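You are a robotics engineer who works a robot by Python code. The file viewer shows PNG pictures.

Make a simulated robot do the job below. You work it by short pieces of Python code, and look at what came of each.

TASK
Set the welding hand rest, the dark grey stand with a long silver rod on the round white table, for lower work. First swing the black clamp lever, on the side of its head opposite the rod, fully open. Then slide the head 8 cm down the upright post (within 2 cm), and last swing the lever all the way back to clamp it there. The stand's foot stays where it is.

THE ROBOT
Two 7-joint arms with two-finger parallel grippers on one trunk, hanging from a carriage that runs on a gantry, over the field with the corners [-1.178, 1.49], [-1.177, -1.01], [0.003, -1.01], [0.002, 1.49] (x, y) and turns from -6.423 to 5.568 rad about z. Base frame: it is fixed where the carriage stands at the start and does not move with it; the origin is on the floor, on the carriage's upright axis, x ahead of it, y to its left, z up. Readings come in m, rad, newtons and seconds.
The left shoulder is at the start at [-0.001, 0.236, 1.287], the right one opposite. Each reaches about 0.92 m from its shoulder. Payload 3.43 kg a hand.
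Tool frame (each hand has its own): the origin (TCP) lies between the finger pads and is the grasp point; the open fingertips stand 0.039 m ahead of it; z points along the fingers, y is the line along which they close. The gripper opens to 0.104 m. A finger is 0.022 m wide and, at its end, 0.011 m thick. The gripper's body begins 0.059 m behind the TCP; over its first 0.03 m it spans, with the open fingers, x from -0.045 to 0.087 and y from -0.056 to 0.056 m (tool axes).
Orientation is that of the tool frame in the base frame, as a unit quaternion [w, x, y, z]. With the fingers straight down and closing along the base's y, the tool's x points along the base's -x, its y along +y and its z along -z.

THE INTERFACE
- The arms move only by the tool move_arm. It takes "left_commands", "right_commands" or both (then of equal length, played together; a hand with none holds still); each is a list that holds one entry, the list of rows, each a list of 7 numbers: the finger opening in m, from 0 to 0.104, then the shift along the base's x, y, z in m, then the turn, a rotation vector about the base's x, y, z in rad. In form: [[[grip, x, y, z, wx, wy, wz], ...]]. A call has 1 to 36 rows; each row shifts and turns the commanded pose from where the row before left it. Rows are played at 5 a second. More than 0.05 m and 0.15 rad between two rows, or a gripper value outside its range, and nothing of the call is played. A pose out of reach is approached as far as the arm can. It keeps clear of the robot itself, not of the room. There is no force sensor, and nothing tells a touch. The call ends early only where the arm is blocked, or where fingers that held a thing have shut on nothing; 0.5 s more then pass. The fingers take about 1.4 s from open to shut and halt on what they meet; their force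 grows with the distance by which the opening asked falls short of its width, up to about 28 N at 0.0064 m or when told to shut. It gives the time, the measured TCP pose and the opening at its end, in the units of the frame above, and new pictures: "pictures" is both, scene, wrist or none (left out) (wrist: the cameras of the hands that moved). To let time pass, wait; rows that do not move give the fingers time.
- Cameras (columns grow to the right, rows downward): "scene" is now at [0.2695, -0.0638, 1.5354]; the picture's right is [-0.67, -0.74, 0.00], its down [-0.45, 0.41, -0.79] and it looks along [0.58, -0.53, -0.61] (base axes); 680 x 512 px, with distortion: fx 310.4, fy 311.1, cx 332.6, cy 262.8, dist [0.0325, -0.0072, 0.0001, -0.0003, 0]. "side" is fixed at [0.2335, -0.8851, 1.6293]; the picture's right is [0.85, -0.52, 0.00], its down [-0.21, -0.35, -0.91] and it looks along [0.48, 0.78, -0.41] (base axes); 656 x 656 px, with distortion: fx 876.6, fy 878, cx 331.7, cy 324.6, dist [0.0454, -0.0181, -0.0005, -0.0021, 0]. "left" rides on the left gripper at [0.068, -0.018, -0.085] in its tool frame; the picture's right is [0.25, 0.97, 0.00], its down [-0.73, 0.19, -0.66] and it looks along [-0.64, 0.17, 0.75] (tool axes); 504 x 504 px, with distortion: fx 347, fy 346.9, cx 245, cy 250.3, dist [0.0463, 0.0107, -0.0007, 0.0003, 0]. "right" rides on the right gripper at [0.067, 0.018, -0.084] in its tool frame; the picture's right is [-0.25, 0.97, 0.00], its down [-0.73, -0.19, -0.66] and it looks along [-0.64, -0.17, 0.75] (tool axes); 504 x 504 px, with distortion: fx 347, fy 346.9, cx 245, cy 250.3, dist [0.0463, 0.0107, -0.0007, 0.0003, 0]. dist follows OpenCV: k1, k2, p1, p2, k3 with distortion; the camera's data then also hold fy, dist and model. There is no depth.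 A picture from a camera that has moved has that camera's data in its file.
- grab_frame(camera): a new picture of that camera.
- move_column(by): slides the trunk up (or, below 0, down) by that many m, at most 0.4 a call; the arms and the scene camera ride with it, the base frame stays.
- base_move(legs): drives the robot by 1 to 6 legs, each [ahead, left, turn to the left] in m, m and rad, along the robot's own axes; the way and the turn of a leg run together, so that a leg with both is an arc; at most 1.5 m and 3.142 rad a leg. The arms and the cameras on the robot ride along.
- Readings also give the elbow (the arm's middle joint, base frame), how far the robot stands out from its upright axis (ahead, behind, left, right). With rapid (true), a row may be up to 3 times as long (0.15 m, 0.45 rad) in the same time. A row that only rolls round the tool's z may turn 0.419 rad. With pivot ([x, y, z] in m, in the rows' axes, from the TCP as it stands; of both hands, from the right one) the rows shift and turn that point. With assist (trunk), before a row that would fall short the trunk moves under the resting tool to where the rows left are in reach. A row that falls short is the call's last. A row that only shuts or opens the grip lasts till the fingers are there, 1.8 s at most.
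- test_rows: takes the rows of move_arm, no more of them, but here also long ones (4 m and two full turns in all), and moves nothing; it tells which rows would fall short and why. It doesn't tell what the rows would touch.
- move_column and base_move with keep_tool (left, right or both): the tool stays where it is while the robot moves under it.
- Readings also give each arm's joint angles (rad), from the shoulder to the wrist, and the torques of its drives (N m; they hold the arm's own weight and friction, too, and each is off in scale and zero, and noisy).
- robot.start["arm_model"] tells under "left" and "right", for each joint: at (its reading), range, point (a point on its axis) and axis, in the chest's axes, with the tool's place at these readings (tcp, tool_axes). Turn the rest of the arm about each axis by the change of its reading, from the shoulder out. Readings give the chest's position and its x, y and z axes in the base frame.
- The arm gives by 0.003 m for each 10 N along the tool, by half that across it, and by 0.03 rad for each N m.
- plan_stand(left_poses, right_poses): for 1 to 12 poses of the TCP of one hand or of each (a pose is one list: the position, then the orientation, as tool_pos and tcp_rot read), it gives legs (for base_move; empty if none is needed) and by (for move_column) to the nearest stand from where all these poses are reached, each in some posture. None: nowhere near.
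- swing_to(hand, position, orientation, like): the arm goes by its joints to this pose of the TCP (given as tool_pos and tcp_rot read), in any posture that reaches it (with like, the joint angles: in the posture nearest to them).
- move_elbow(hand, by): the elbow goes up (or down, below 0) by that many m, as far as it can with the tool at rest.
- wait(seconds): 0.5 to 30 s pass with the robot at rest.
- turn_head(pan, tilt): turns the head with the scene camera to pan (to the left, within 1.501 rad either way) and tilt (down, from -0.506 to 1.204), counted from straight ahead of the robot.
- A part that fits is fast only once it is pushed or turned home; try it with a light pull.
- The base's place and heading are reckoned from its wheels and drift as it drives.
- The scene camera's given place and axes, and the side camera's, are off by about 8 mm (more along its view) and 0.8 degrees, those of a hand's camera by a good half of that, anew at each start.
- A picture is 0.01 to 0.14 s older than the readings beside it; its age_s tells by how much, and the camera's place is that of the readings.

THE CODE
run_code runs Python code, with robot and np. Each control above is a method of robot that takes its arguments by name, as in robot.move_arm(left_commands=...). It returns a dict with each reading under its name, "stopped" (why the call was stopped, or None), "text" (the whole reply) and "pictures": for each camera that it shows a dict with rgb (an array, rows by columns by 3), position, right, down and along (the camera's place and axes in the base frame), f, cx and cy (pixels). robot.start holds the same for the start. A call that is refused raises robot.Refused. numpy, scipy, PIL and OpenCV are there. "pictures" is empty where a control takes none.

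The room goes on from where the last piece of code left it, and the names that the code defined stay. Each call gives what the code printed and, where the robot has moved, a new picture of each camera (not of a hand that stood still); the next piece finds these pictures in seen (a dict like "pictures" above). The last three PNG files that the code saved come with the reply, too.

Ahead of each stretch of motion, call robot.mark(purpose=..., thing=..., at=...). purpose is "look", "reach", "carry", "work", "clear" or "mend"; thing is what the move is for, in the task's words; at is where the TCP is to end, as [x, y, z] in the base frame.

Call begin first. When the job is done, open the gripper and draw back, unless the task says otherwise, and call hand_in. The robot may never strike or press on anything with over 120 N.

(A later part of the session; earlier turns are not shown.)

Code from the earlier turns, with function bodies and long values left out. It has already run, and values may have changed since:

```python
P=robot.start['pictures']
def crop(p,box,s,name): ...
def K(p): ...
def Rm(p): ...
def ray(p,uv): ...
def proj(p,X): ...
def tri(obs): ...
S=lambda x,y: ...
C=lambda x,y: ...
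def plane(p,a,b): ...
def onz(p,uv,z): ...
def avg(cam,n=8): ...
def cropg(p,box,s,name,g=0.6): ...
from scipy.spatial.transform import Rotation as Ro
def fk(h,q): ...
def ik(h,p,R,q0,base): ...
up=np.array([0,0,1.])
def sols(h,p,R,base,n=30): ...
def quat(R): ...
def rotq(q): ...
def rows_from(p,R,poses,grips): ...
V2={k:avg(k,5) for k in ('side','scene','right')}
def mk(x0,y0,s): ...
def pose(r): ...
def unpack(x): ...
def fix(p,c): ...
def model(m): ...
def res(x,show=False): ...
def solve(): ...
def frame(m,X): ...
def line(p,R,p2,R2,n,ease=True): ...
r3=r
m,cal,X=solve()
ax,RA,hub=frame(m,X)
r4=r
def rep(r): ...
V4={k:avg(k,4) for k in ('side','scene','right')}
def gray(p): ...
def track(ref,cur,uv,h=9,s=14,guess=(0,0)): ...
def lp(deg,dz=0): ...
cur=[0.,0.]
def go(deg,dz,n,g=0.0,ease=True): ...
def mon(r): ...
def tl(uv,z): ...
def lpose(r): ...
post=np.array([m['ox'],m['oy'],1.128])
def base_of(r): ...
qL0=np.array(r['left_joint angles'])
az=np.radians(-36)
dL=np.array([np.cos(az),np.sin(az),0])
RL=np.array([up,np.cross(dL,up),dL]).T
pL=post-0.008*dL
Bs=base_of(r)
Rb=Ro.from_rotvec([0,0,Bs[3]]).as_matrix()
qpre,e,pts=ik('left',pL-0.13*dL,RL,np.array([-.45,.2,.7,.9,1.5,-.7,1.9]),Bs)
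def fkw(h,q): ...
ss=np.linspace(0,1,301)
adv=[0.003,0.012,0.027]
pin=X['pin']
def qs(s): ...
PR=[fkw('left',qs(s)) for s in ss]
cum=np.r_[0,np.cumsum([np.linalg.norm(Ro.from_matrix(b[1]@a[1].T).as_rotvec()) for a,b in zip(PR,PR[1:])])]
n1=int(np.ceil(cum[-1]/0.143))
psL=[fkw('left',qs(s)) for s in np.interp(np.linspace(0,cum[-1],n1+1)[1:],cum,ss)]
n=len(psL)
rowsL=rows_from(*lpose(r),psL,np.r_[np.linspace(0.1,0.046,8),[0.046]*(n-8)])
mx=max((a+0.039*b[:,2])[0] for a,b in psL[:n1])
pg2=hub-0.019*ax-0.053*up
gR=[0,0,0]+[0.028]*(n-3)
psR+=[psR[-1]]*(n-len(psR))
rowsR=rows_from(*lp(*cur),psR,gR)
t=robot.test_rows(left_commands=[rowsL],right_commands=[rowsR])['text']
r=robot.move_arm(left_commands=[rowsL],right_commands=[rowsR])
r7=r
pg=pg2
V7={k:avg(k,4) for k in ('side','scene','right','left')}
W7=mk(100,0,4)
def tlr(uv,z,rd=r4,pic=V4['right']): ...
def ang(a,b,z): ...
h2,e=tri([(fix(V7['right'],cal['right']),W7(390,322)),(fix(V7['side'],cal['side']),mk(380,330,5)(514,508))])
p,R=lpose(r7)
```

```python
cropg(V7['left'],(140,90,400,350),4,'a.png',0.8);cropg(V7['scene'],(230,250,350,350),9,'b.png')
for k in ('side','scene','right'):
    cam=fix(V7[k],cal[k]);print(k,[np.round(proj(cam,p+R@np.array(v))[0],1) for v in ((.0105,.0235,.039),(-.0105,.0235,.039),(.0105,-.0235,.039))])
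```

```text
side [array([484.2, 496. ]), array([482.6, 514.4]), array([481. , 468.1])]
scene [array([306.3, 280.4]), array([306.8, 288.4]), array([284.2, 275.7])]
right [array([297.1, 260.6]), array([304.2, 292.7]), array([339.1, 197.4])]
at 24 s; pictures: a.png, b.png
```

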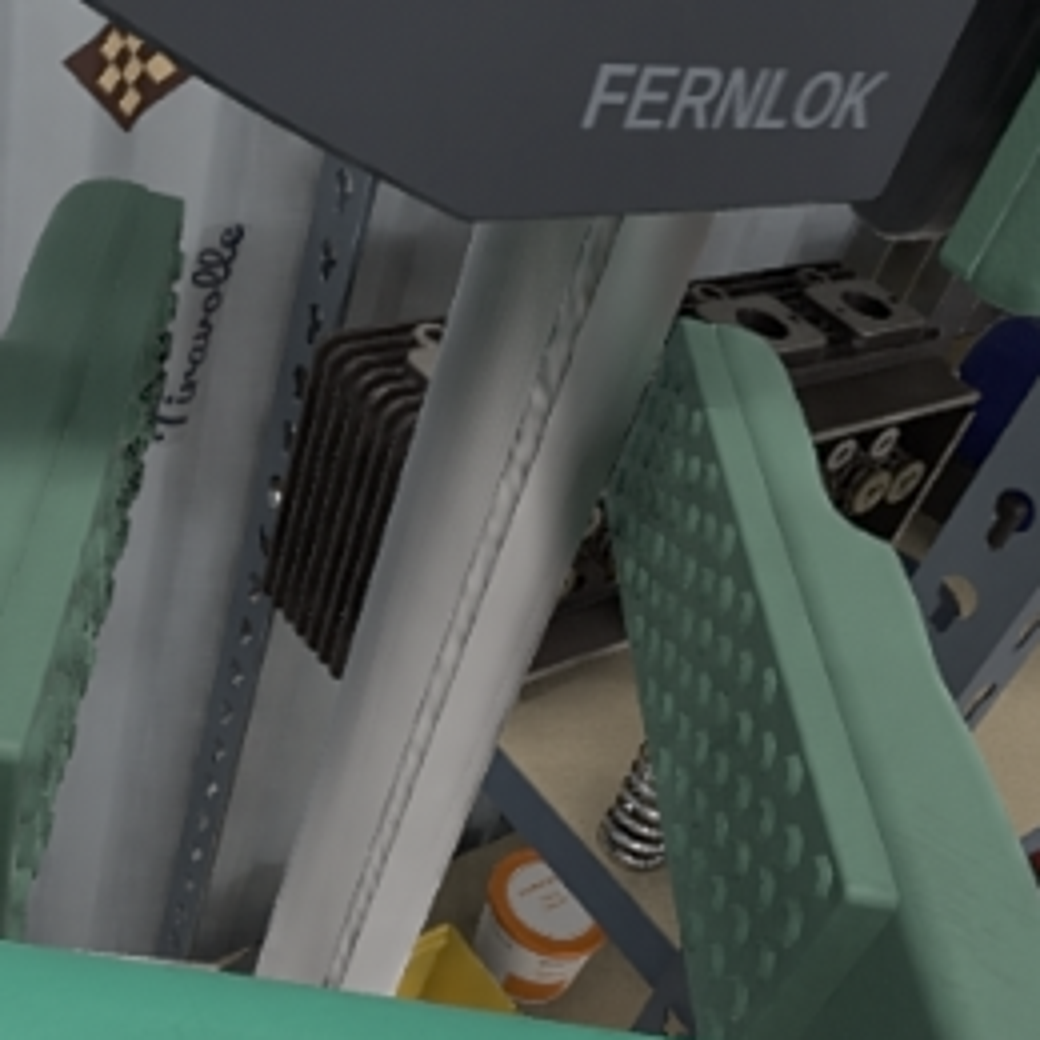

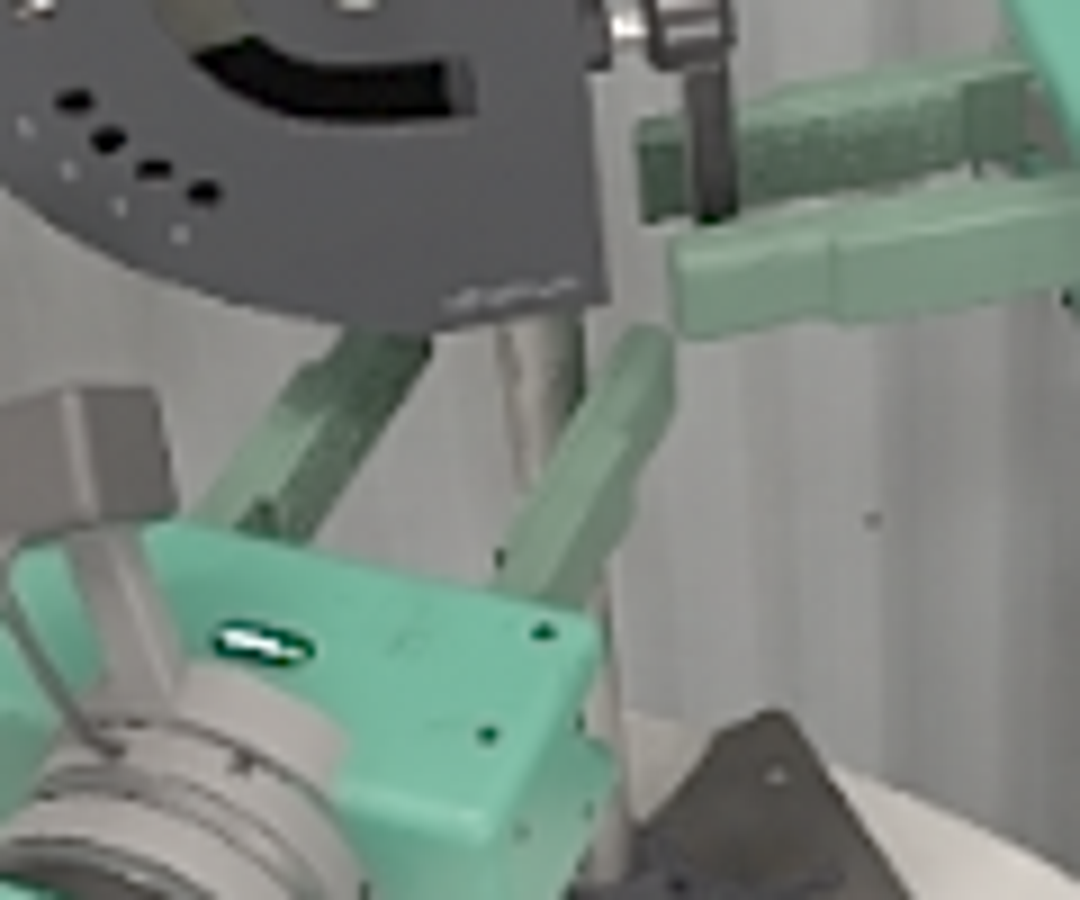

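```python
L7=mk(140,90,4)
def tll(uv,z):
    p,R=lpose(r7);o,d=ray(V7['left'],uv);o=R.T@(o-p);d=R.T@d;return o+d*(z-o[2])/d[2]
for z in (0.039,0.03):
    print('tips',z,tll(L7(184,198),z),tll(L7(678,320),z),tll(L7(606,497),z))
for z in (0.015,0.025):
    print('post',z,tll(L7(470,230),z),tll(L7(345,650),z),'|',tll(L7(642,400),z),tll(L7(520,680),z))
for z in (0.005,0.015,0.025): print('bn',tll(L7(882,200),z),'kink',tll(L7(468,220),z))
```

```text
tips 0.039 [ 0.0114 -0.0235  0.039 ] [0.0114 0.0254 0.039 ] [-0.0104  0.0257  0.039 ]
tips 0.03 [ 0.0156 -0.0229  0.03  ] [0.0156 0.0224 0.03  ] [-0.0046  0.0227  0.03  ]
post 0.015 [ 0.0256 -0.0006  0.015 ] [-0.0184 -0.0006  0.015 ] | [0.0149 0.0173 0.015 ] [-0.0179  0.0169  0.015 ]
post 0.025 [0.0212 0.0009 0.025 ] [-0.0271  0.0009  0.025 ] | [0.0095 0.0206 0.025 ] [-0.0265  0.0201  0.025 ]
bn [0.0387 0.0242 0.005 ] kink [ 0.0305 -0.0024  0.005 ]
bn [0.0354 0.0285 0.015 ] kink [ 0.0263 -0.0009  0.015 ]
bn [0.032  0.0329 0.025 ] kink [0.022  0.0005 0.025 ]
at 24 s; pictures: none, as the robot has not moved
```

```python
_res=res
def res(x,show=False):
    o=_res(x,show);o[-2]*=0.02;return o
m2,cal2,X2=solve();res=_res
p,R=pose(r3);print('hub in tool (free finger length)',R.T@(X2['hub']-p),'before',R.T@(X['hub']-p))
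old=lp(0)
hub=np.array([0.7003,-0.3716,1.2168]);yw=np.radians(4.1);ax=np.array([np.sin(yw),np.cos(yw),0]);RA=np.array([up,np.cross(ax,up),ax]).T
pg=hub-0.019*ax-0.053*up
pL2=pL+0.013*dL+0.0085*RL[:,1]
a=line(pL,RL,pL2,RL,3);a.append(a[-1]);b=line(*old,*lp(0),3);b.append(b[-1])
robot.mark(purpose='reach',thing='upright post',at=[float(x) for x in pL2])
r=robot.move_arm(left_commands=[rows_from(pL,RL,a,[.043,.038,.03,0])],right_commands=[rows_from(*old,b,[.025,.022,.019,0])]);r8=r;pL=pL2
print(r['text'])
V8={k:avg(k,3) for k in ('side','scene','right','left')}
print([track(V7['side'],V8['side'],uv) for uv in ((426,372),(254,288),(358,640),(483,429))])
```

```text
s slot [-0.285   1.2955]
s f+t [ 0.7646 -1.2474]
s f-t [ 0.2342 -0.8281]
c2 tip [ 0.2781 -1.5375]
c2 f+t [1.327  0.5109]
w1 bn [0.5924 1.0337]
w2 f+t [1.0264 1.0725]
w2 f-t [-0.7945  1.2045]
s3 f+b [-1.3141 -0.145 ]
s3 f-t [-0.9156 -0.4341]
w3 f+t [-0.9704 -0.4143]
w3 f-t [ 0.9309 -1.2715]
w3 f-b [ 1.0606 -1.8133]
{'ox': 0.7041, 'oy': -0.3364, 'oz': 1.271, 'yaw': -0.0632, 'w': 0.014, 'H': 0.1105, 'L': 0.0445, 'h': 0.054, 'bu': -0.0178, 'bv': 0.0258, 'bz': -0.0237, 'kv': 0.0238, 'hv': 0.0815, 'hz': -0.0217, 'v2': 0.0731, 'z2': -0.0518, 'v3': 0.0668, 'z3': -0.0602, 'v4': 0.059, 'z4': -0.0673, 'sv': 0.0084, 'sz': -0.0599, 'tu': -0.0001, 'tv': -0.0434, 'tz': -0.1204, 'kx': 0.6321, 'ky': -0.0391, 'kz': 0.9195, 'pz': 0.9706, 'fw': 0.0105, 'fl': 0.0287, 'fo': 0.0009} {'side': array([ 0.003 ,  0.0034, -0.0012,  0.0062,  0.006 ,  0.0022]), 'scene': array([-0.0006,  0.0037, -0.0031,  0.0022,  0.0038,  0.004 ]), 'right': array([-0.0016, -0.002 , -0.0115,  0.0002,  0.0057, -0.0008])} [-0.0011 -0.0013  0.0016] [0.0004 0.0034 0.0005 0.006 ]
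[ 0.7013 -0.3808  1.2169] [ 0.7013 -0.3798  1.1506] -3.6227367837358813
hub in tool (free finger length) [ 0.0245 -0.0007  0.0395] before [ 0.0245 -0.0007  0.0497]
time: 26.0
left_tool_pos: [0.7018, -0.3386, 1.1269]
left_tcp_rot: [0.218, 0.674, -0.221, 0.67]
left_gripper_width: 0.0182
left_joint angles: [-0.569, 0.581, 0.696, 0.353, 1.581, -0.545, 1.85]
left_joint torques: [1.93, 25.0, 16.8, 16.53, 0.33, 0.41, 0.02]
left_elbow: [0.1549, -0.1506, 1.1416]
right_tool_pos: [0.6985, -0.3895, 1.163]
right_tcp_rot: [-0.479, 0.518, 0.481, 0.521]
right_gripper_width: 0.0125
right_joint angles: [0.51, 0.323, 1.061, 0.342, 2.211, -1.951, 2.354]
right_joint torques: [-0.08, 27.18, 17.91, 7.0, 1.52, 0.39, 0.08]
right_elbow: [0.3062, -0.5653, 1.1402]
left joints allow a turn about the tool's z of: [5.061, -1.396]
right joints allow a turn about the tool's z of: [0.698, -5.585]
trunk travel left (down, up): [-0.301, 0.339]
robot x, y, heading: [-0.0006, -0.325, 0.403]
stands out: [0.671, 0.099, 0.334, 0.585]
chest position: [-0.002, -0.3241, 1.2889]
chest axes: [[0.92, 0.392, -0.0001], [-0.392, 0.92, -0.0001], [0.0, 0.0002, 1.0]]
head pan, tilt: [-0.738, 0.66]
[array([-0.12,  0.03,  0.95]), array([0.72, 0.09, 0.97]), array([-0.01,  0.02,  1.  ]), array([-0.08, -0.07,  0.98])]
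at 26 s; pictures: scene, right, left, side
```

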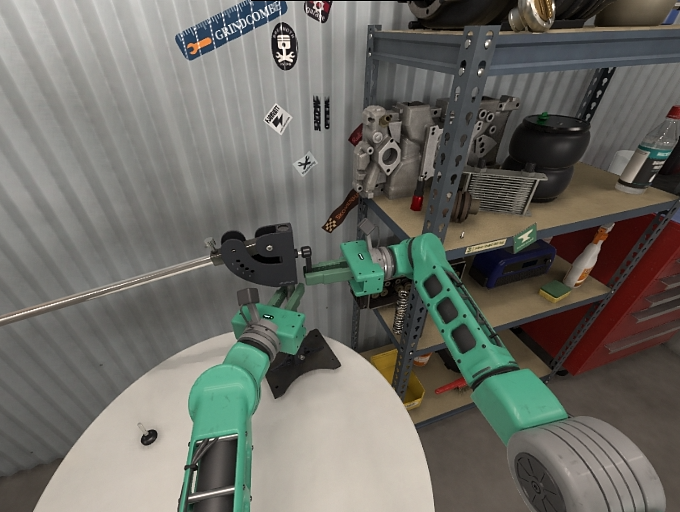

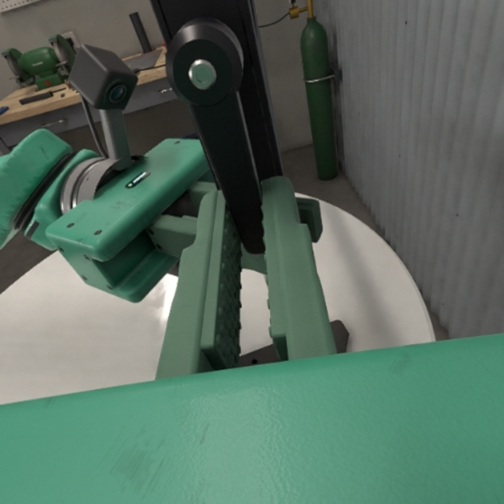

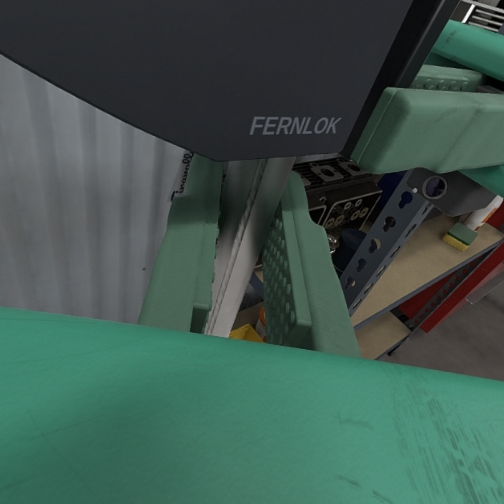

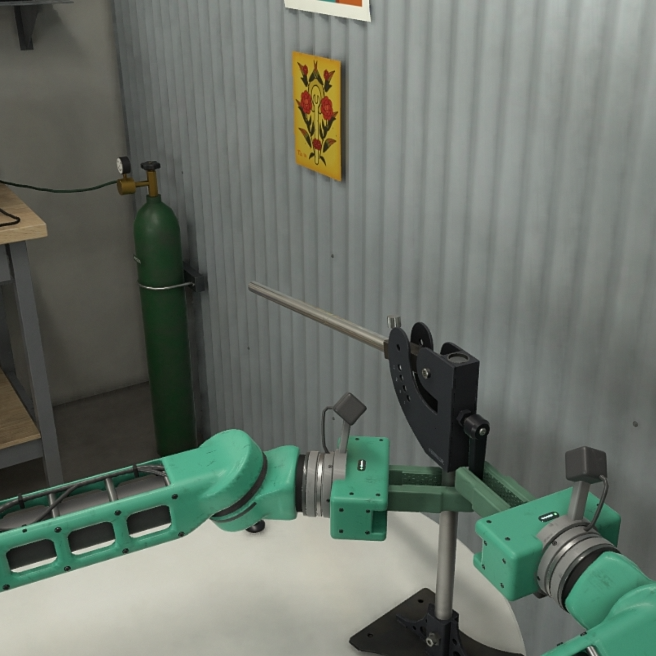

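```python
def wrench(h,r,r0):
    q=np.array(r[h+'_joint angles']);p,R,pts,axs=fk(h,q);dt=np.array(r[h+'_joint torques'])-r0[h+'_joint torques']
    J=np.c_[np.cross(axs,p-pts),axs];W=1/np.array([.5,.8,.6,.4,.1,.1,.05])
    w=np.linalg.lstsq(np.r_[J*W[:,None],np.diag([.03]*3+[1]*3)],np.r_[dt*W,np.zeros(6)],rcond=None)[0];return np.round(np.r_[Rb@w[:3],Rb@w[3:]],1)
REF=V8
def mon(r,save=True):
    p,R=pose(r);pc,Rc=lp(*cur);w=Ro.from_matrix(R@Rc.T).as_rotvec()
    s=avg('side',2);wc=avg('right',2)
    o=dict(lag=round(float(np.degrees(w@ax)),2),width=r['right_gripper_width'],lw=r['left_gripper_width'],t7=r['right_joint torques'][6],bolt=track(REF['side'],s,(426,372)),rod=track(REF['side'],s,(254,288),s=30),foot=track(REF['side'],s,(358,640)),hub=track(REF['right'],wc,(202,74),h=20,s=35))
    print('cmd',cur,'stopped',r['stopped'],'dp',p-pc,'dL',lpose(r)[0]-pL,o,'FR',wrench('right',r,r8),'FL',wrench('left',r,r8))
    if save: cropg(s,(380,320,600,560),4,'a.png');cropg(wc,(100,0,360,320),3,'c.png',0.5)
    return o
robot.mark(purpose='work',thing='black clamp lever',at=[float(x) for x in lp(90)[0]])
r=go(10,0,4);o=mon(r)
```

```text
cmd [10, 0] stopped None dp [-0.003  -0.0004 -0.0016] dL [-0.0004 -0.0024 -0.001 ] {'lag': 0.94, 'width': 0.0136, 'lw': 0.0182, 't7': -0.57, 'bolt': array([ 1.1 , -0.07,  0.94]), 'rod': array([-6.61, -0.13,  0.88]), 'foot': array([0.98, 0.44, 0.98]), 'hub': array([13.8 , -4.2 ,  0.97])} FR [14.9 -1.1 -0.2 -0.2 -0.6  1.1] FL [-9.   0.6  0.3 -0.1 -0.3  0.3]
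at 27 s; pictures: scene, right, left, side, a.png, c.png
```

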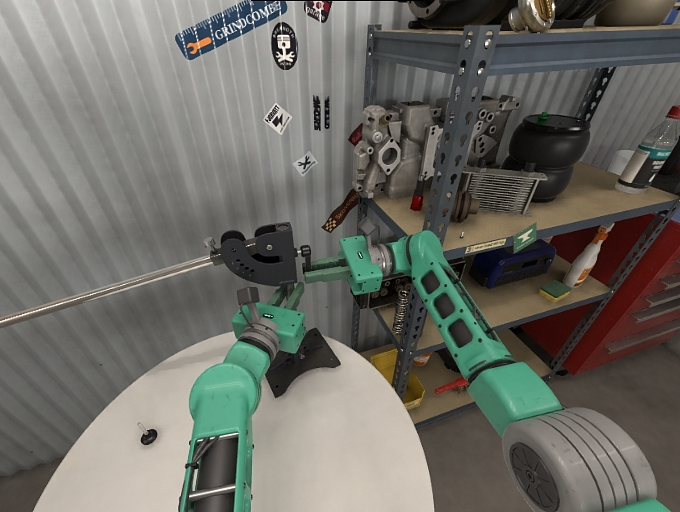

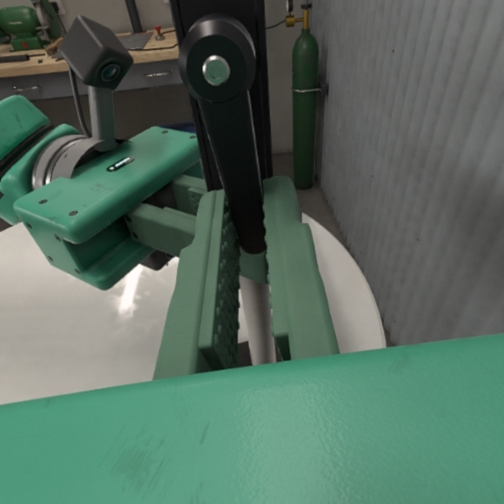

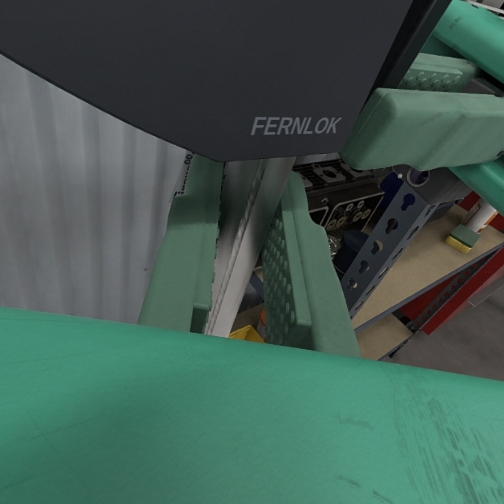

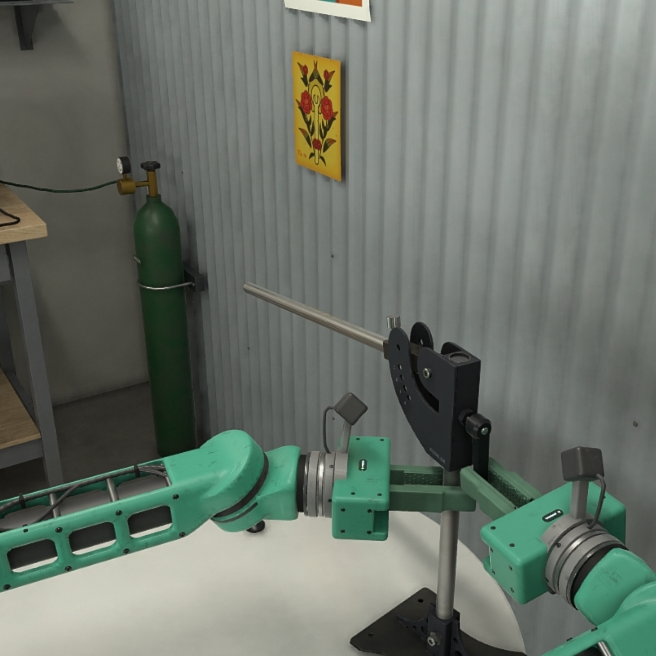

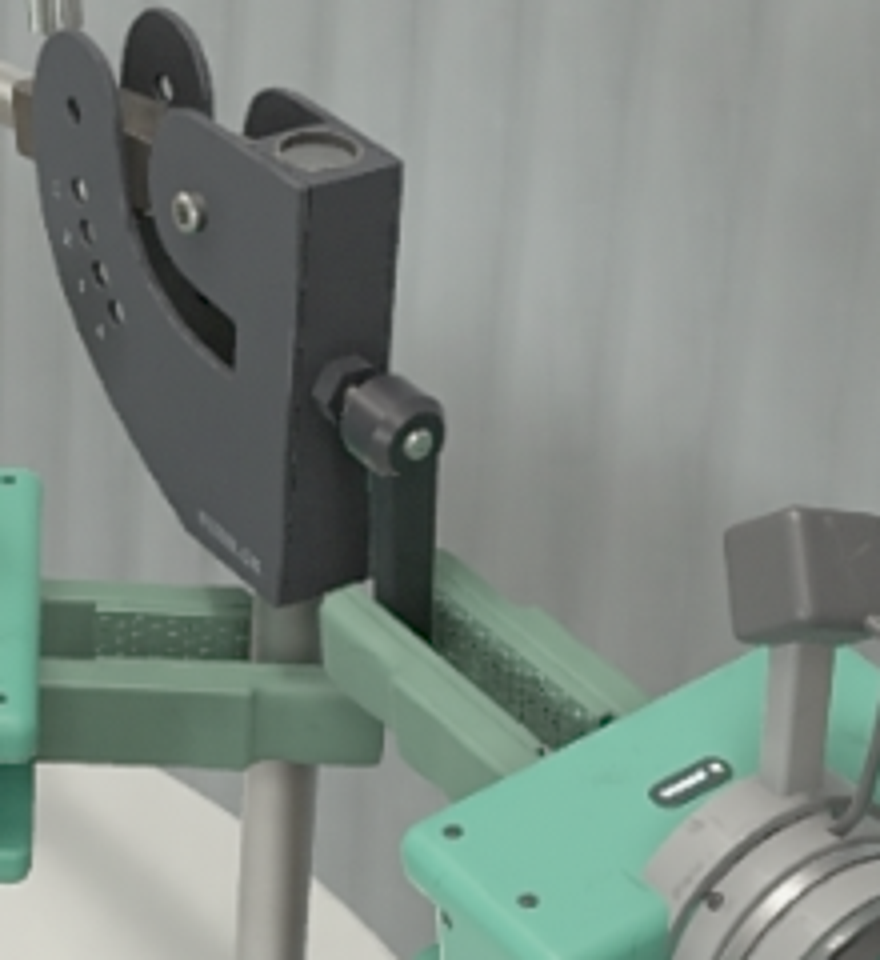

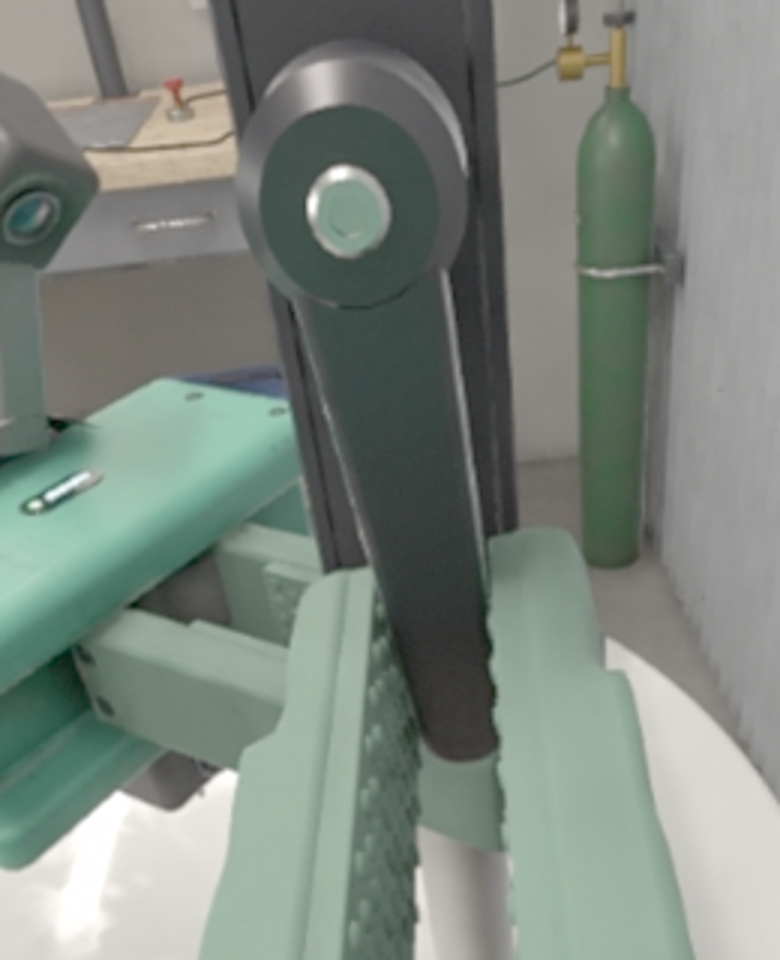

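```python
Wc=mk(100,0,3)
print(ang(Wc(349,205),Wc(462,761),0.0195)[0],ang(Wc(208,0),Wc(322,570),0.049)[0])
r=go(22,0,3);o=mon(r)
if abs(o['t7'])<0.75 and o['hub'][0]<19 and abs(o['rod'][0])<14:
    r=go(45,0,5);o=mon(r)
```

```text
-5.3 -9.24
cmd [22, 0] stopped None dp [-0.0023  0.0004 -0.0027] dL [-0.0002 -0.0023 -0.001 ] {'lag': 0.95, 'width': 0.013, 'lw': 0.0182, 't7': -0.44, 'bolt': array([ 1.21, -0.21,  0.93]), 'rod': array([-5.88,  0.91,  0.9 ]), 'foot': array([0.83, 0.55, 0.98]), 'hub': array([12.75, -4.13,  0.88])} FR [14.2 -2.7  2.1 -0.3 -0.5  1.6] FL [-8.4  1.4  1.2  0.1  0.1  0.2]
cmd [45, 0] stopped None dp [-0.0004 -0.0011 -0.0013] dL [-0.0015 -0.0032 -0.0011] {'lag': 0.01, 'width': 0.0127, 'lw': 0.0182, 't7': -0.26, 'bolt': array([0.91, 0.33, 0.92]), 'rod': array([-0.6 ,  0.82,  0.95]), 'foot': array([0.68, 0.58, 0.98]), 'hub': array([ 5.01, -2.69,  0.81])} FR [ 8.3 -0.3  3.7 -0.2 -0.3  2.2] FL [-7.3  2.2  0.9  0.1  0.2  0.8]
at 30 s; pictures: scene, right, side, a.png, c.png
```

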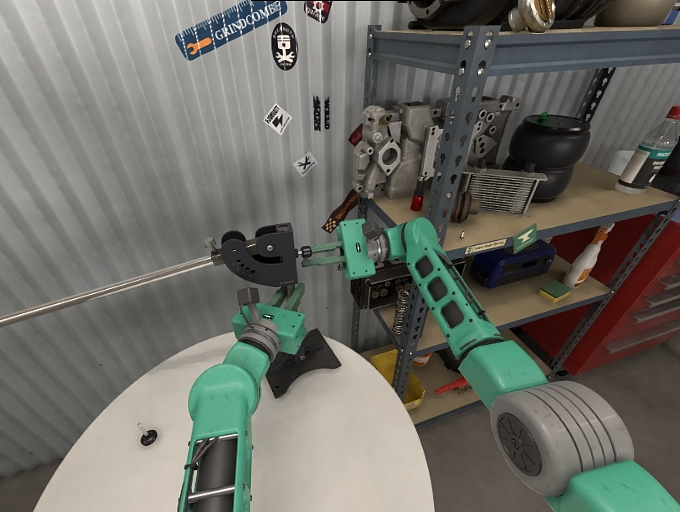

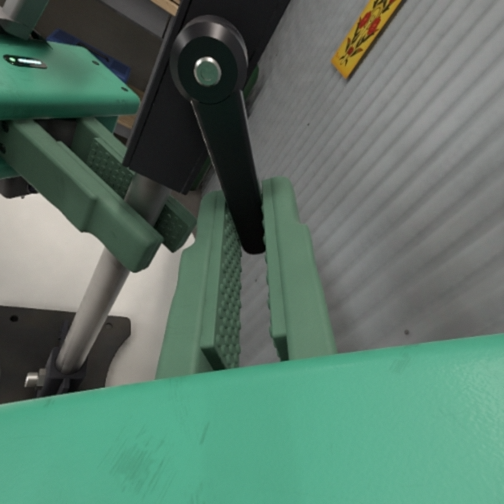

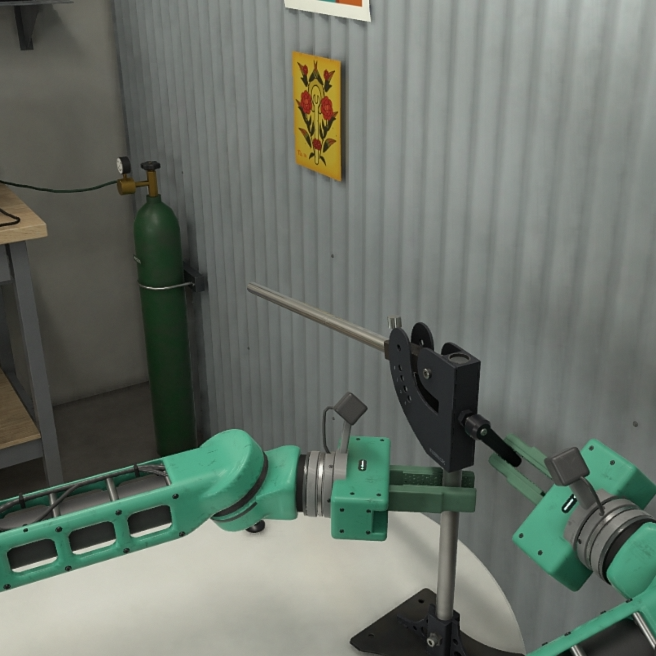

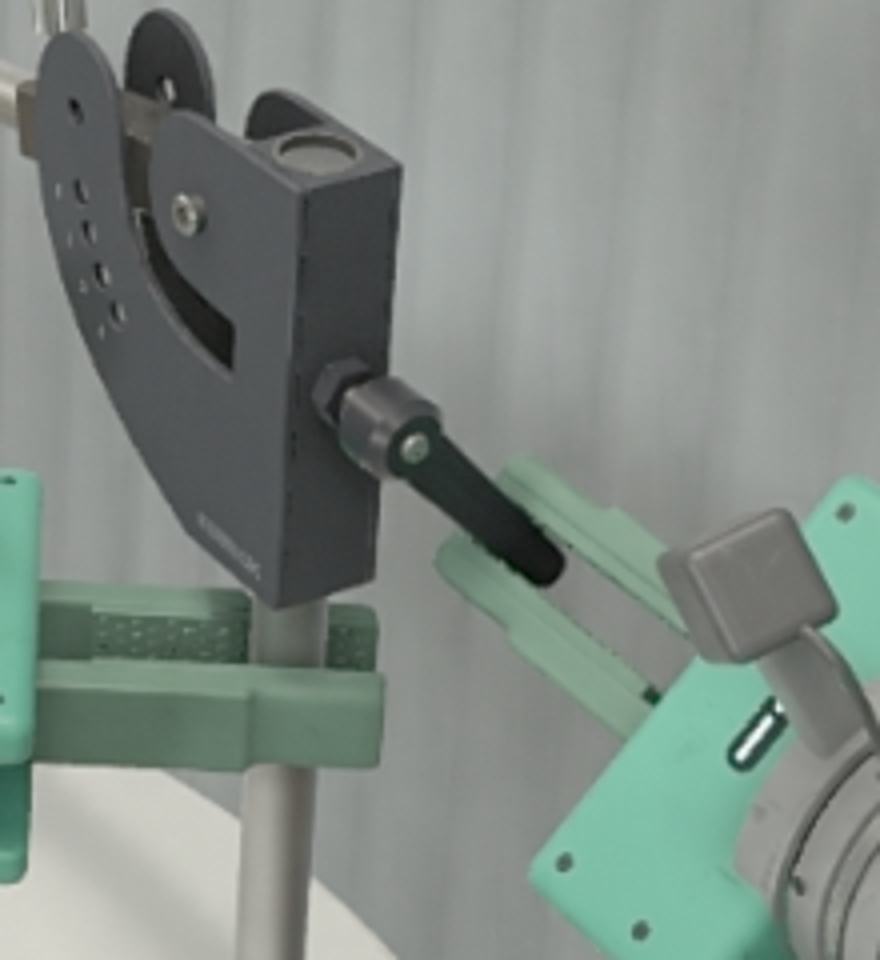

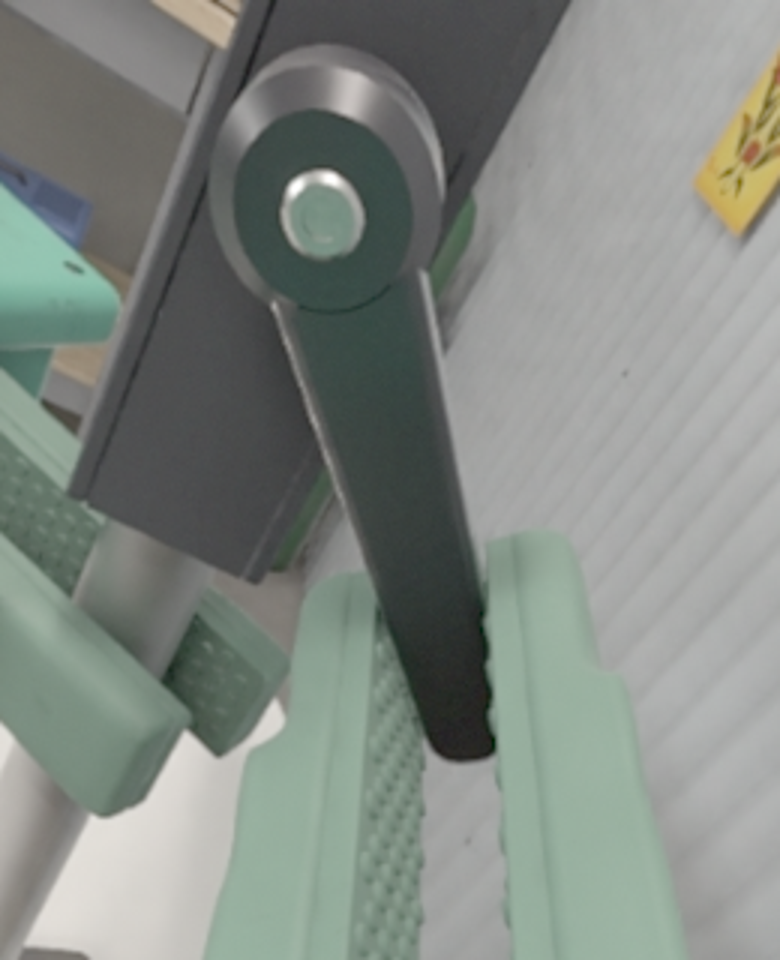

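```python
cropg(P['scene'],(360,10,430,80),8,'a.png');cropg(V2['scene'],(445,10,515,80),8,'b.png');cropg(seen['scene'],(330,170,480,320),6,'c.png',0.8)
c0=fix(P['scene'],cal2['scene']);c2=fix(V2['scene'],cal2['scene'])
print(tri([(c0,(383,26)),(c2,(466,26))]),tri([(c0,(397,26)),(c2,(480,26))]))
```

```text
(array([ 0.8115, -0.694 ,  1.5201]), [0.0017, 0.0017]) (array([ 0.7678, -0.686 ,  1.5207]), [0.0017, 0.0017])
at 30 s; pictures: a.png, b.png, c.png
```

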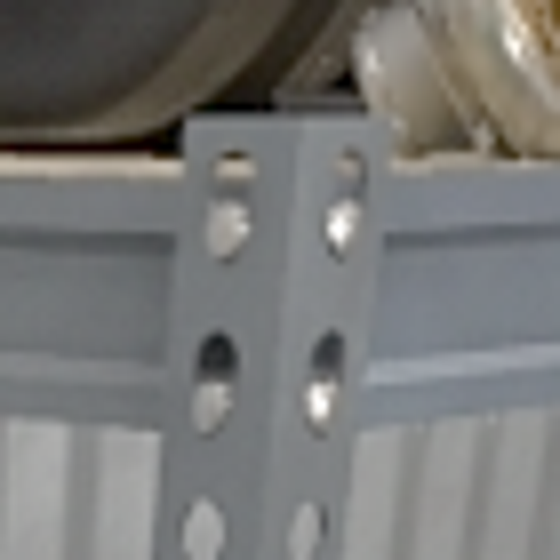

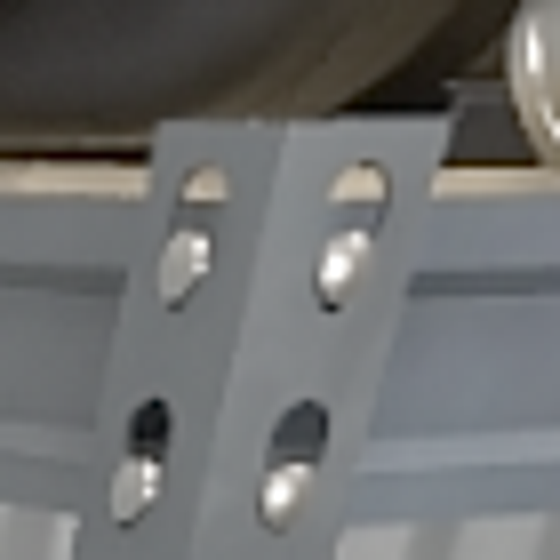

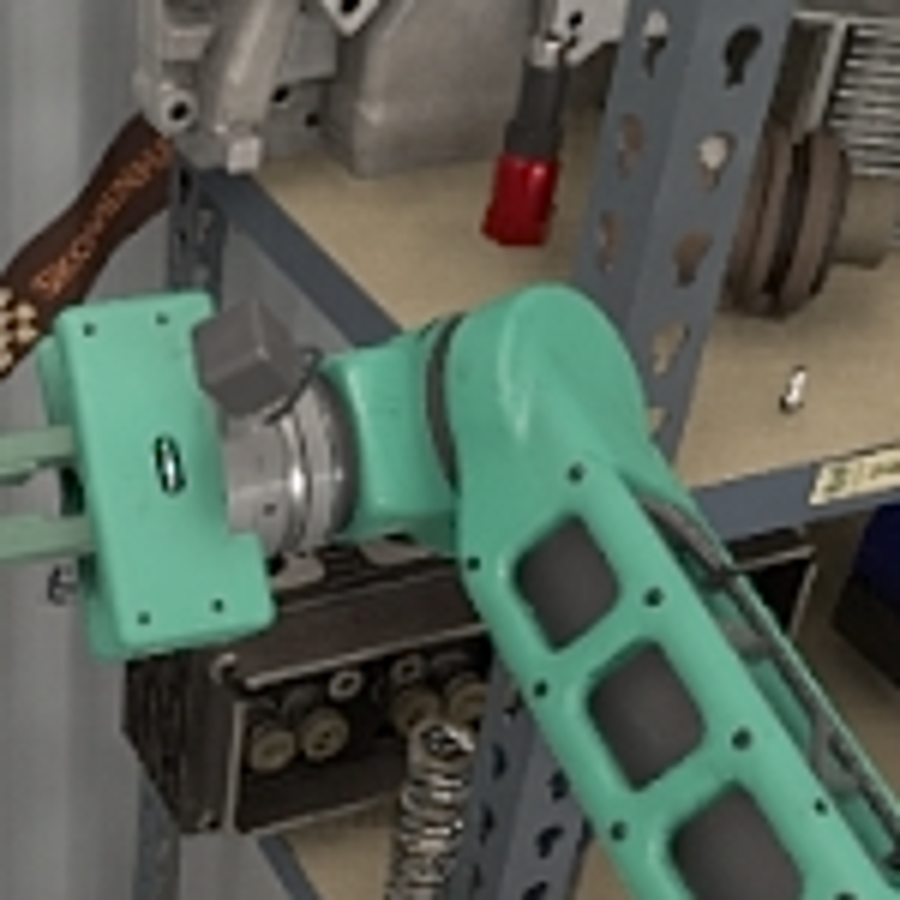

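```python
cs=fix(seen['scene'],cal2['scene'])
p,R,pts,axs=fk('right',np.array(r['right_joint angles']));wc_=Rb@pts[5]+r['chest position'];a6=Rb@axs[5]
print('wrist',wc_,'axis6',a6,(proj(cs,wc_)[0]-[330,170])*6,(proj(cs,wc_-0.05*a6)[0]-[330,170])*6)
Cw=mk(330,170,6)
for uv in [(640,390),(610,320),(550,285),(690,490)]:
    o,d=ray(cs,Cw(*uv));t=(wc_-o)@d;print(uv,o+d*t,np.linalg.norm(o+d*t-wc_))
for dg in (45,70,90,110,135,180):
    pp,RR=lp(dg);wv=pp-0.2145*RR[:,2];print(dg,wv,np.linalg.norm(wv[:2]-[0.768,-0.688]))
```

```text
wrist [ 0.7183 -0.6091  1.1759] axis6 [ 0.6539  0.4514 -0.6072] [506.5074 426.1282] [635.9435 388.8549]
(640, 390) [ 0.7017 -0.6456  1.1943] 0.04413196565696595
(610, 320) [ 0.7189 -0.641   1.2127] 0.04863151489307837
(550, 285) [ 0.7352 -0.6264  1.22  ] 0.050278842112092846
(690, 490) [ 0.6737 -0.652   1.1705] 0.06212832887560638
45 [ 0.721  -0.6072  1.1793] 0.09349797433711725
70 [ 0.7333 -0.6081  1.1987] 0.08715073025194807
90 [ 0.7365 -0.6083  1.2168] 0.0857179004634657
110 [ 0.7333 -0.6081  1.2349] 0.08715073025194807
135 [ 0.721  -0.6072  1.2543] 0.09349797433711725
180 [ 0.6836 -0.6045  1.2698] 0.11871942930009813
at 30 s; pictures: none, as the robot has not moved
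```

```python
for dg in (63,79,95,110,125,140,155,170,185):
    r=go(dg,0,3);o=mon(r)
    dp=np.linalg.norm(pose(r)[0]-lp(*cur)[0])
    if r['stopped'] or o['t7']<-0.42 or abs(o['hub'][0])>8.5 or dp>0.004 or np.abs(o['bolt'][:2]).max()>2.5 or abs(o['rod'][0])>12: break
```

```text
cmd [63, 0] stopped None dp [ 0.0011 -0.0016 -0.0006] dL [-0.0019 -0.0032 -0.001 ] {'lag': -0.66, 'width': 0.0127, 'lw': 0.0182, 't7': -0.03, 'bolt': array([0.63, 0.39, 0.86]), 'rod': array([0.19, 0.89, 0.98]), 'foot': array([0.6 , 0.59, 0.98]), 'hub': array([ 3.22, -2.78,  0.87])} FR [ 6.3  1.3  3.8 -0.2 -0.1  1.9] FL [ 2.4  1.6 -0.5 -0.  -0.  -0.4]
cmd [79, 0] stopped None dp [-0.0003 -0.0015  0.0004] dL [-0.0014 -0.0024 -0.0009] {'lag': -0.61, 'width': 0.0127, 'lw': 0.0182, 't7': 0.05, 'bolt': array([0.28, 0.4 , 0.86]), 'rod': array([0.03, 1.01, 0.97]), 'foot': array([0.54, 0.56, 0.97]), 'hub': array([ 2.94, -3.11,  0.86])} FR [ 9.3  1.5  4.  -0.4  0.   2.4] FL [-2.6  1.8 -0.3 -0.1 -0.2  0.2]
cmd [95, 0] stopped None dp [ 0.0003 -0.0027 -0.0006] dL [-0.0014 -0.0028 -0.001 ] {'lag': -0.59, 'width': 0.0127, 'lw': 0.0182, 't7': 0.03, 'bolt': array([0.81, 1.14, 0.92]), 'rod': array([0.54, 1.15, 0.95]), 'foot': array([0.45, 0.74, 0.97]), 'hub': array([ 3.18, -3.06,  0.79])} FR [11.6  2.8  3.2 -0.4 -0.   2.6] FL [-1.4  0.9 -0.3  0.1  0.1  0.5]
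cmd [110, 0] stopped None dp [ 0.0005 -0.0017 -0.0013] dL [-0.0015 -0.0027 -0.001 ] {'lag': -0.46, 'width': 0.0127, 'lw': 0.0182, 't7': 0.11, 'bolt': array([0.75, 1.37, 0.84]), 'rod': array([0.14, 0.97, 0.96]), 'foot': array([0.42, 0.7 , 0.97]), 'hub': array([ 1.7 , -2.8 ,  0.74])} FR [ 9.7  2.6  4.5 -0.6  0.1  2.1] FL [-3.   1.5 -1.  -0.3 -0.6  0.2]
cmd [125, 0] stopped None dp [-0.0002 -0.0004 -0.0087] dL [-0.0052 -0.0026  0.0005] {'lag': 1.75, 'width': 0.0164, 'lw': 0.0182, 't7': -0.66, 'bolt': array([-6.22,  0.54,  0.81]), 'rod': array([-0.16,  3.02,  0.94]), 'foot': array([0.74, 0.31, 0.98]), 'hub': array([ 1.35, 19.7 ,  0.36])} FR [12.9 -2.4 15.3 -0.4 -0.7  4.6] FL [ 7.9 -0.8 -4.9 -0.3 -0.4 -0.1]
at 35 s; pictures: scene, right, left, side, a.png, c.png
```

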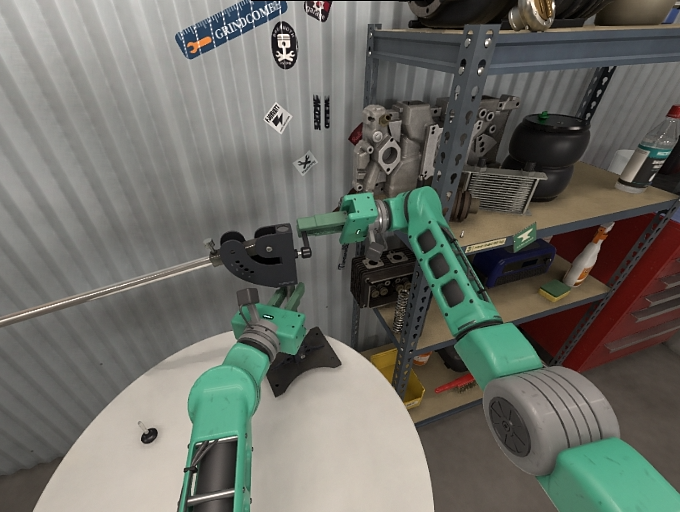

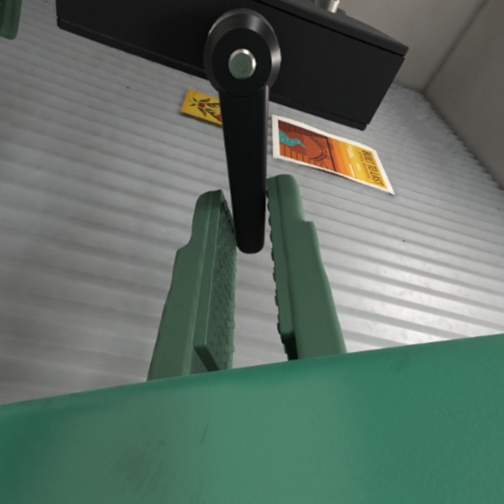

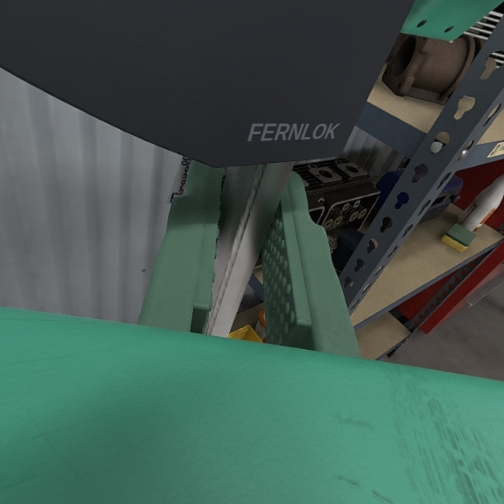

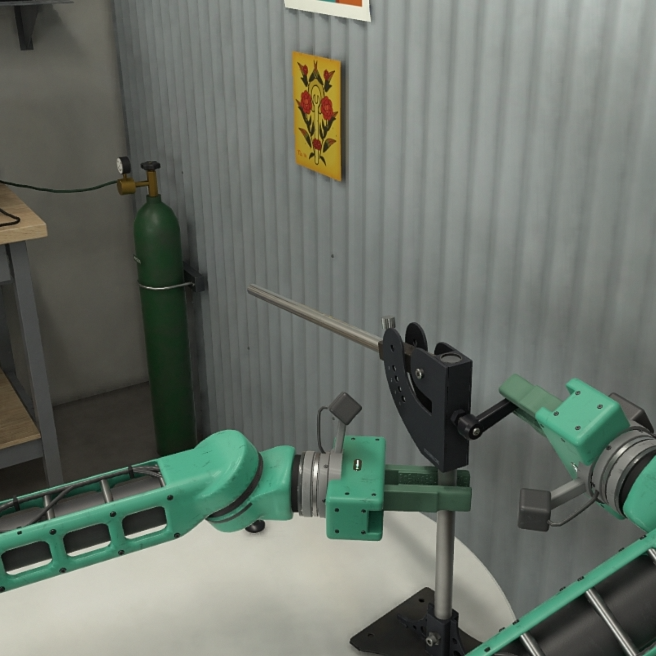

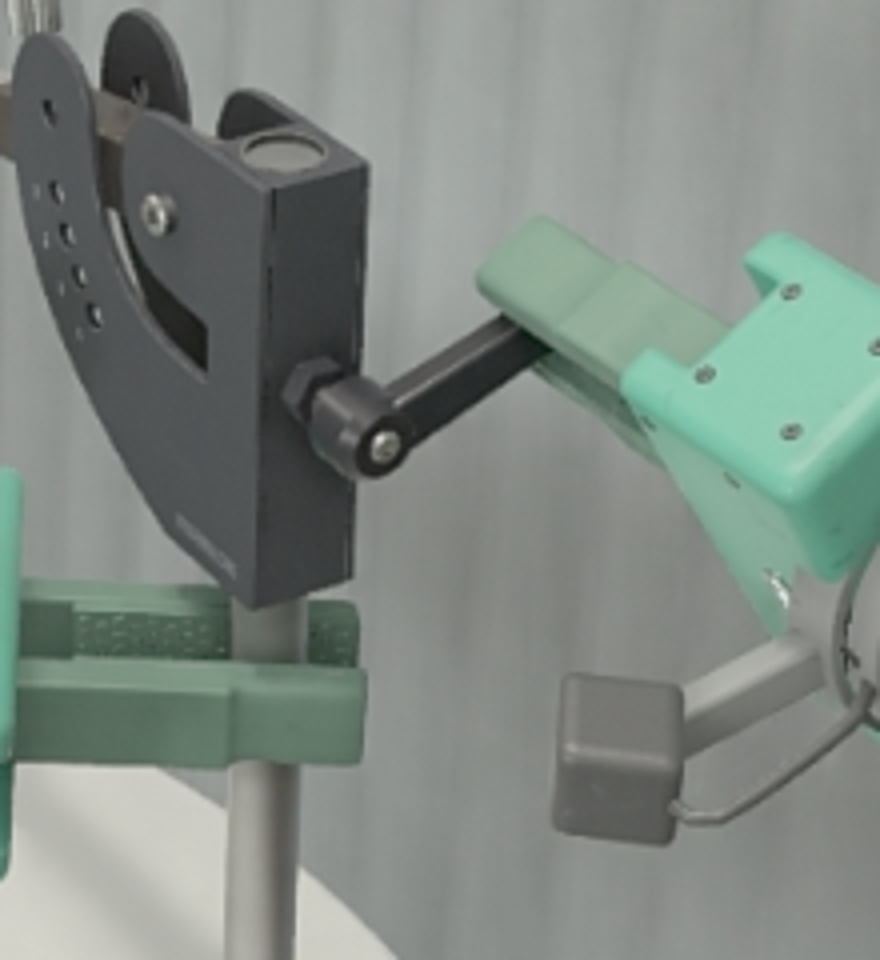

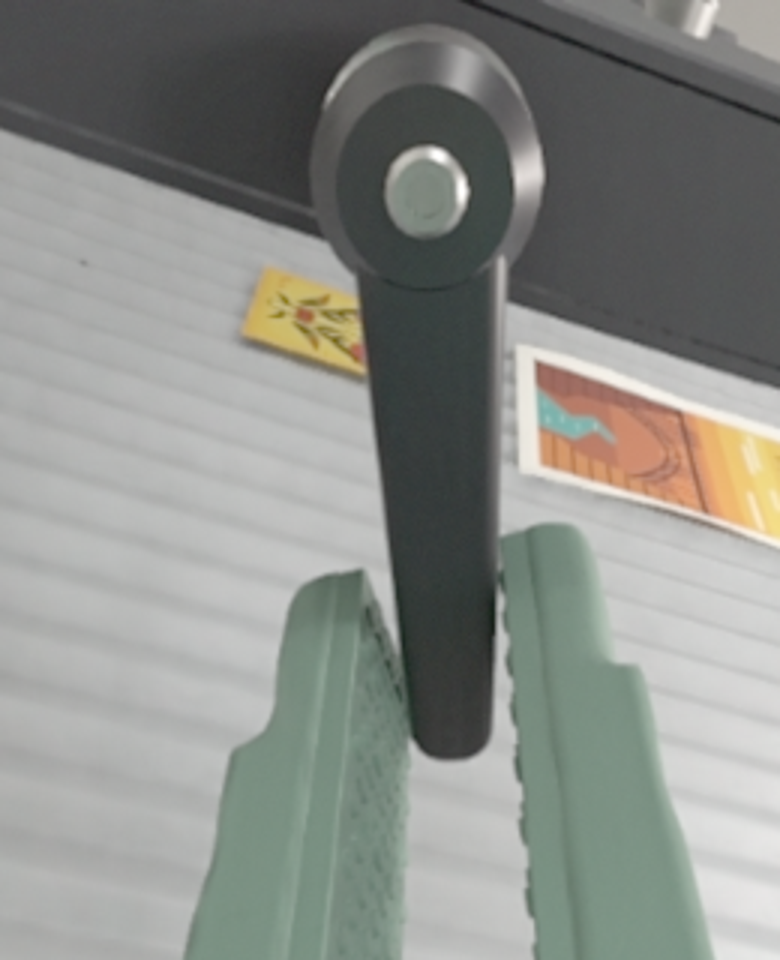

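```python
print('lever angle',ang(Wc(427,186),Wc(450,759),0.0195)[0]-ang(Wc(780,384),Wc(0,128),0.049)[0])
r=go(111.5,0,3);o=mon(r,False);r9=r
V9={k:avg(k,2) for k in ('side','right','left')}
def both(dz,n,gl,pre=0):
    global pL
    ts=np.linspace(0,1,n+1)[1:];ts=np.r_[np.zeros(pre),0.5*ts+0.5*ts*ts*(3-2*ts)];d=dz-cur[1]
    a=[(pL+up*d*t,RL) for t in ts];b=[lp(cur[0],cur[1]+d*t) for t in ts]
    r=robot.move_arm(left_commands=[rows_from(pL,RL,a,[gl]*len(ts))],right_commands=[rows_from(*lp(*cur),b,[0]*len(ts))]);pL=pL+up*d;cur[1]=dz;return r
robot.mark(purpose='work',thing='head of the welding hand rest',at=[float(x) for x in lp(111.5,-0.08)[0]])
r=both(-0.015,3,0.027,pre=1);o=mon(r)
print(track(V9['side'],avg('side',1),(426,373),guess=(0,10)),track(V9['right'],avg('right',1),(206,71),h=20,s=35),wrench('right',r,r9))
```

```text
lever angle 109.02
cmd [111.5, 0] stopped None dp [ 0.0003 -0.0007 -0.0015] dL [-0.0017 -0.003  -0.0004] {'lag': -0.36, 'width': 0.0123, 'lw': 0.0182, 't7': -0.02, 'bolt': array([-0.23,  1.  ,  0.91]), 'rod': array([2.13, 1.93, 0.91]), 'foot': array([0.88, 0.44, 0.97]), 'hub': array([ 4.39, -8.12,  0.72])} FR [ 8.3  2.   5.1 -0.4 -0.1  2.2] FL [-2.2  1.4 -0.6 -0.1 -0.4  0.6]
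cmd [111.5, -0.015] stopped None dp [ 0.0018 -0.0022  0.0004] dL [-0.0001  0.001  -0.0018] {'lag': -0.28, 'width': 0.0123, 'lw': 0.0266, 't7': -0.24, 'bolt': array([ 0.04, 14.  ,  0.94]), 'rod': array([2.07, 9.95, 0.93]), 'foot': array([0.84, 0.42, 0.97]), 'hub': array([ 4.19, -8.12,  0.73])} FR [12.9  5.7  2.2 -0.5 -0.3  2.7] FL [-5.5 -1.7 -0.8 -0.4 -0.6  0.5]
[ 0.24 12.83  0.93] [-0.14  0.05  1.  ] [ 4.6  3.7 -2.7 -0.1 -0.2  0.5]
at 38 s; pictures: scene, right, left, side, a.png, c.png
```

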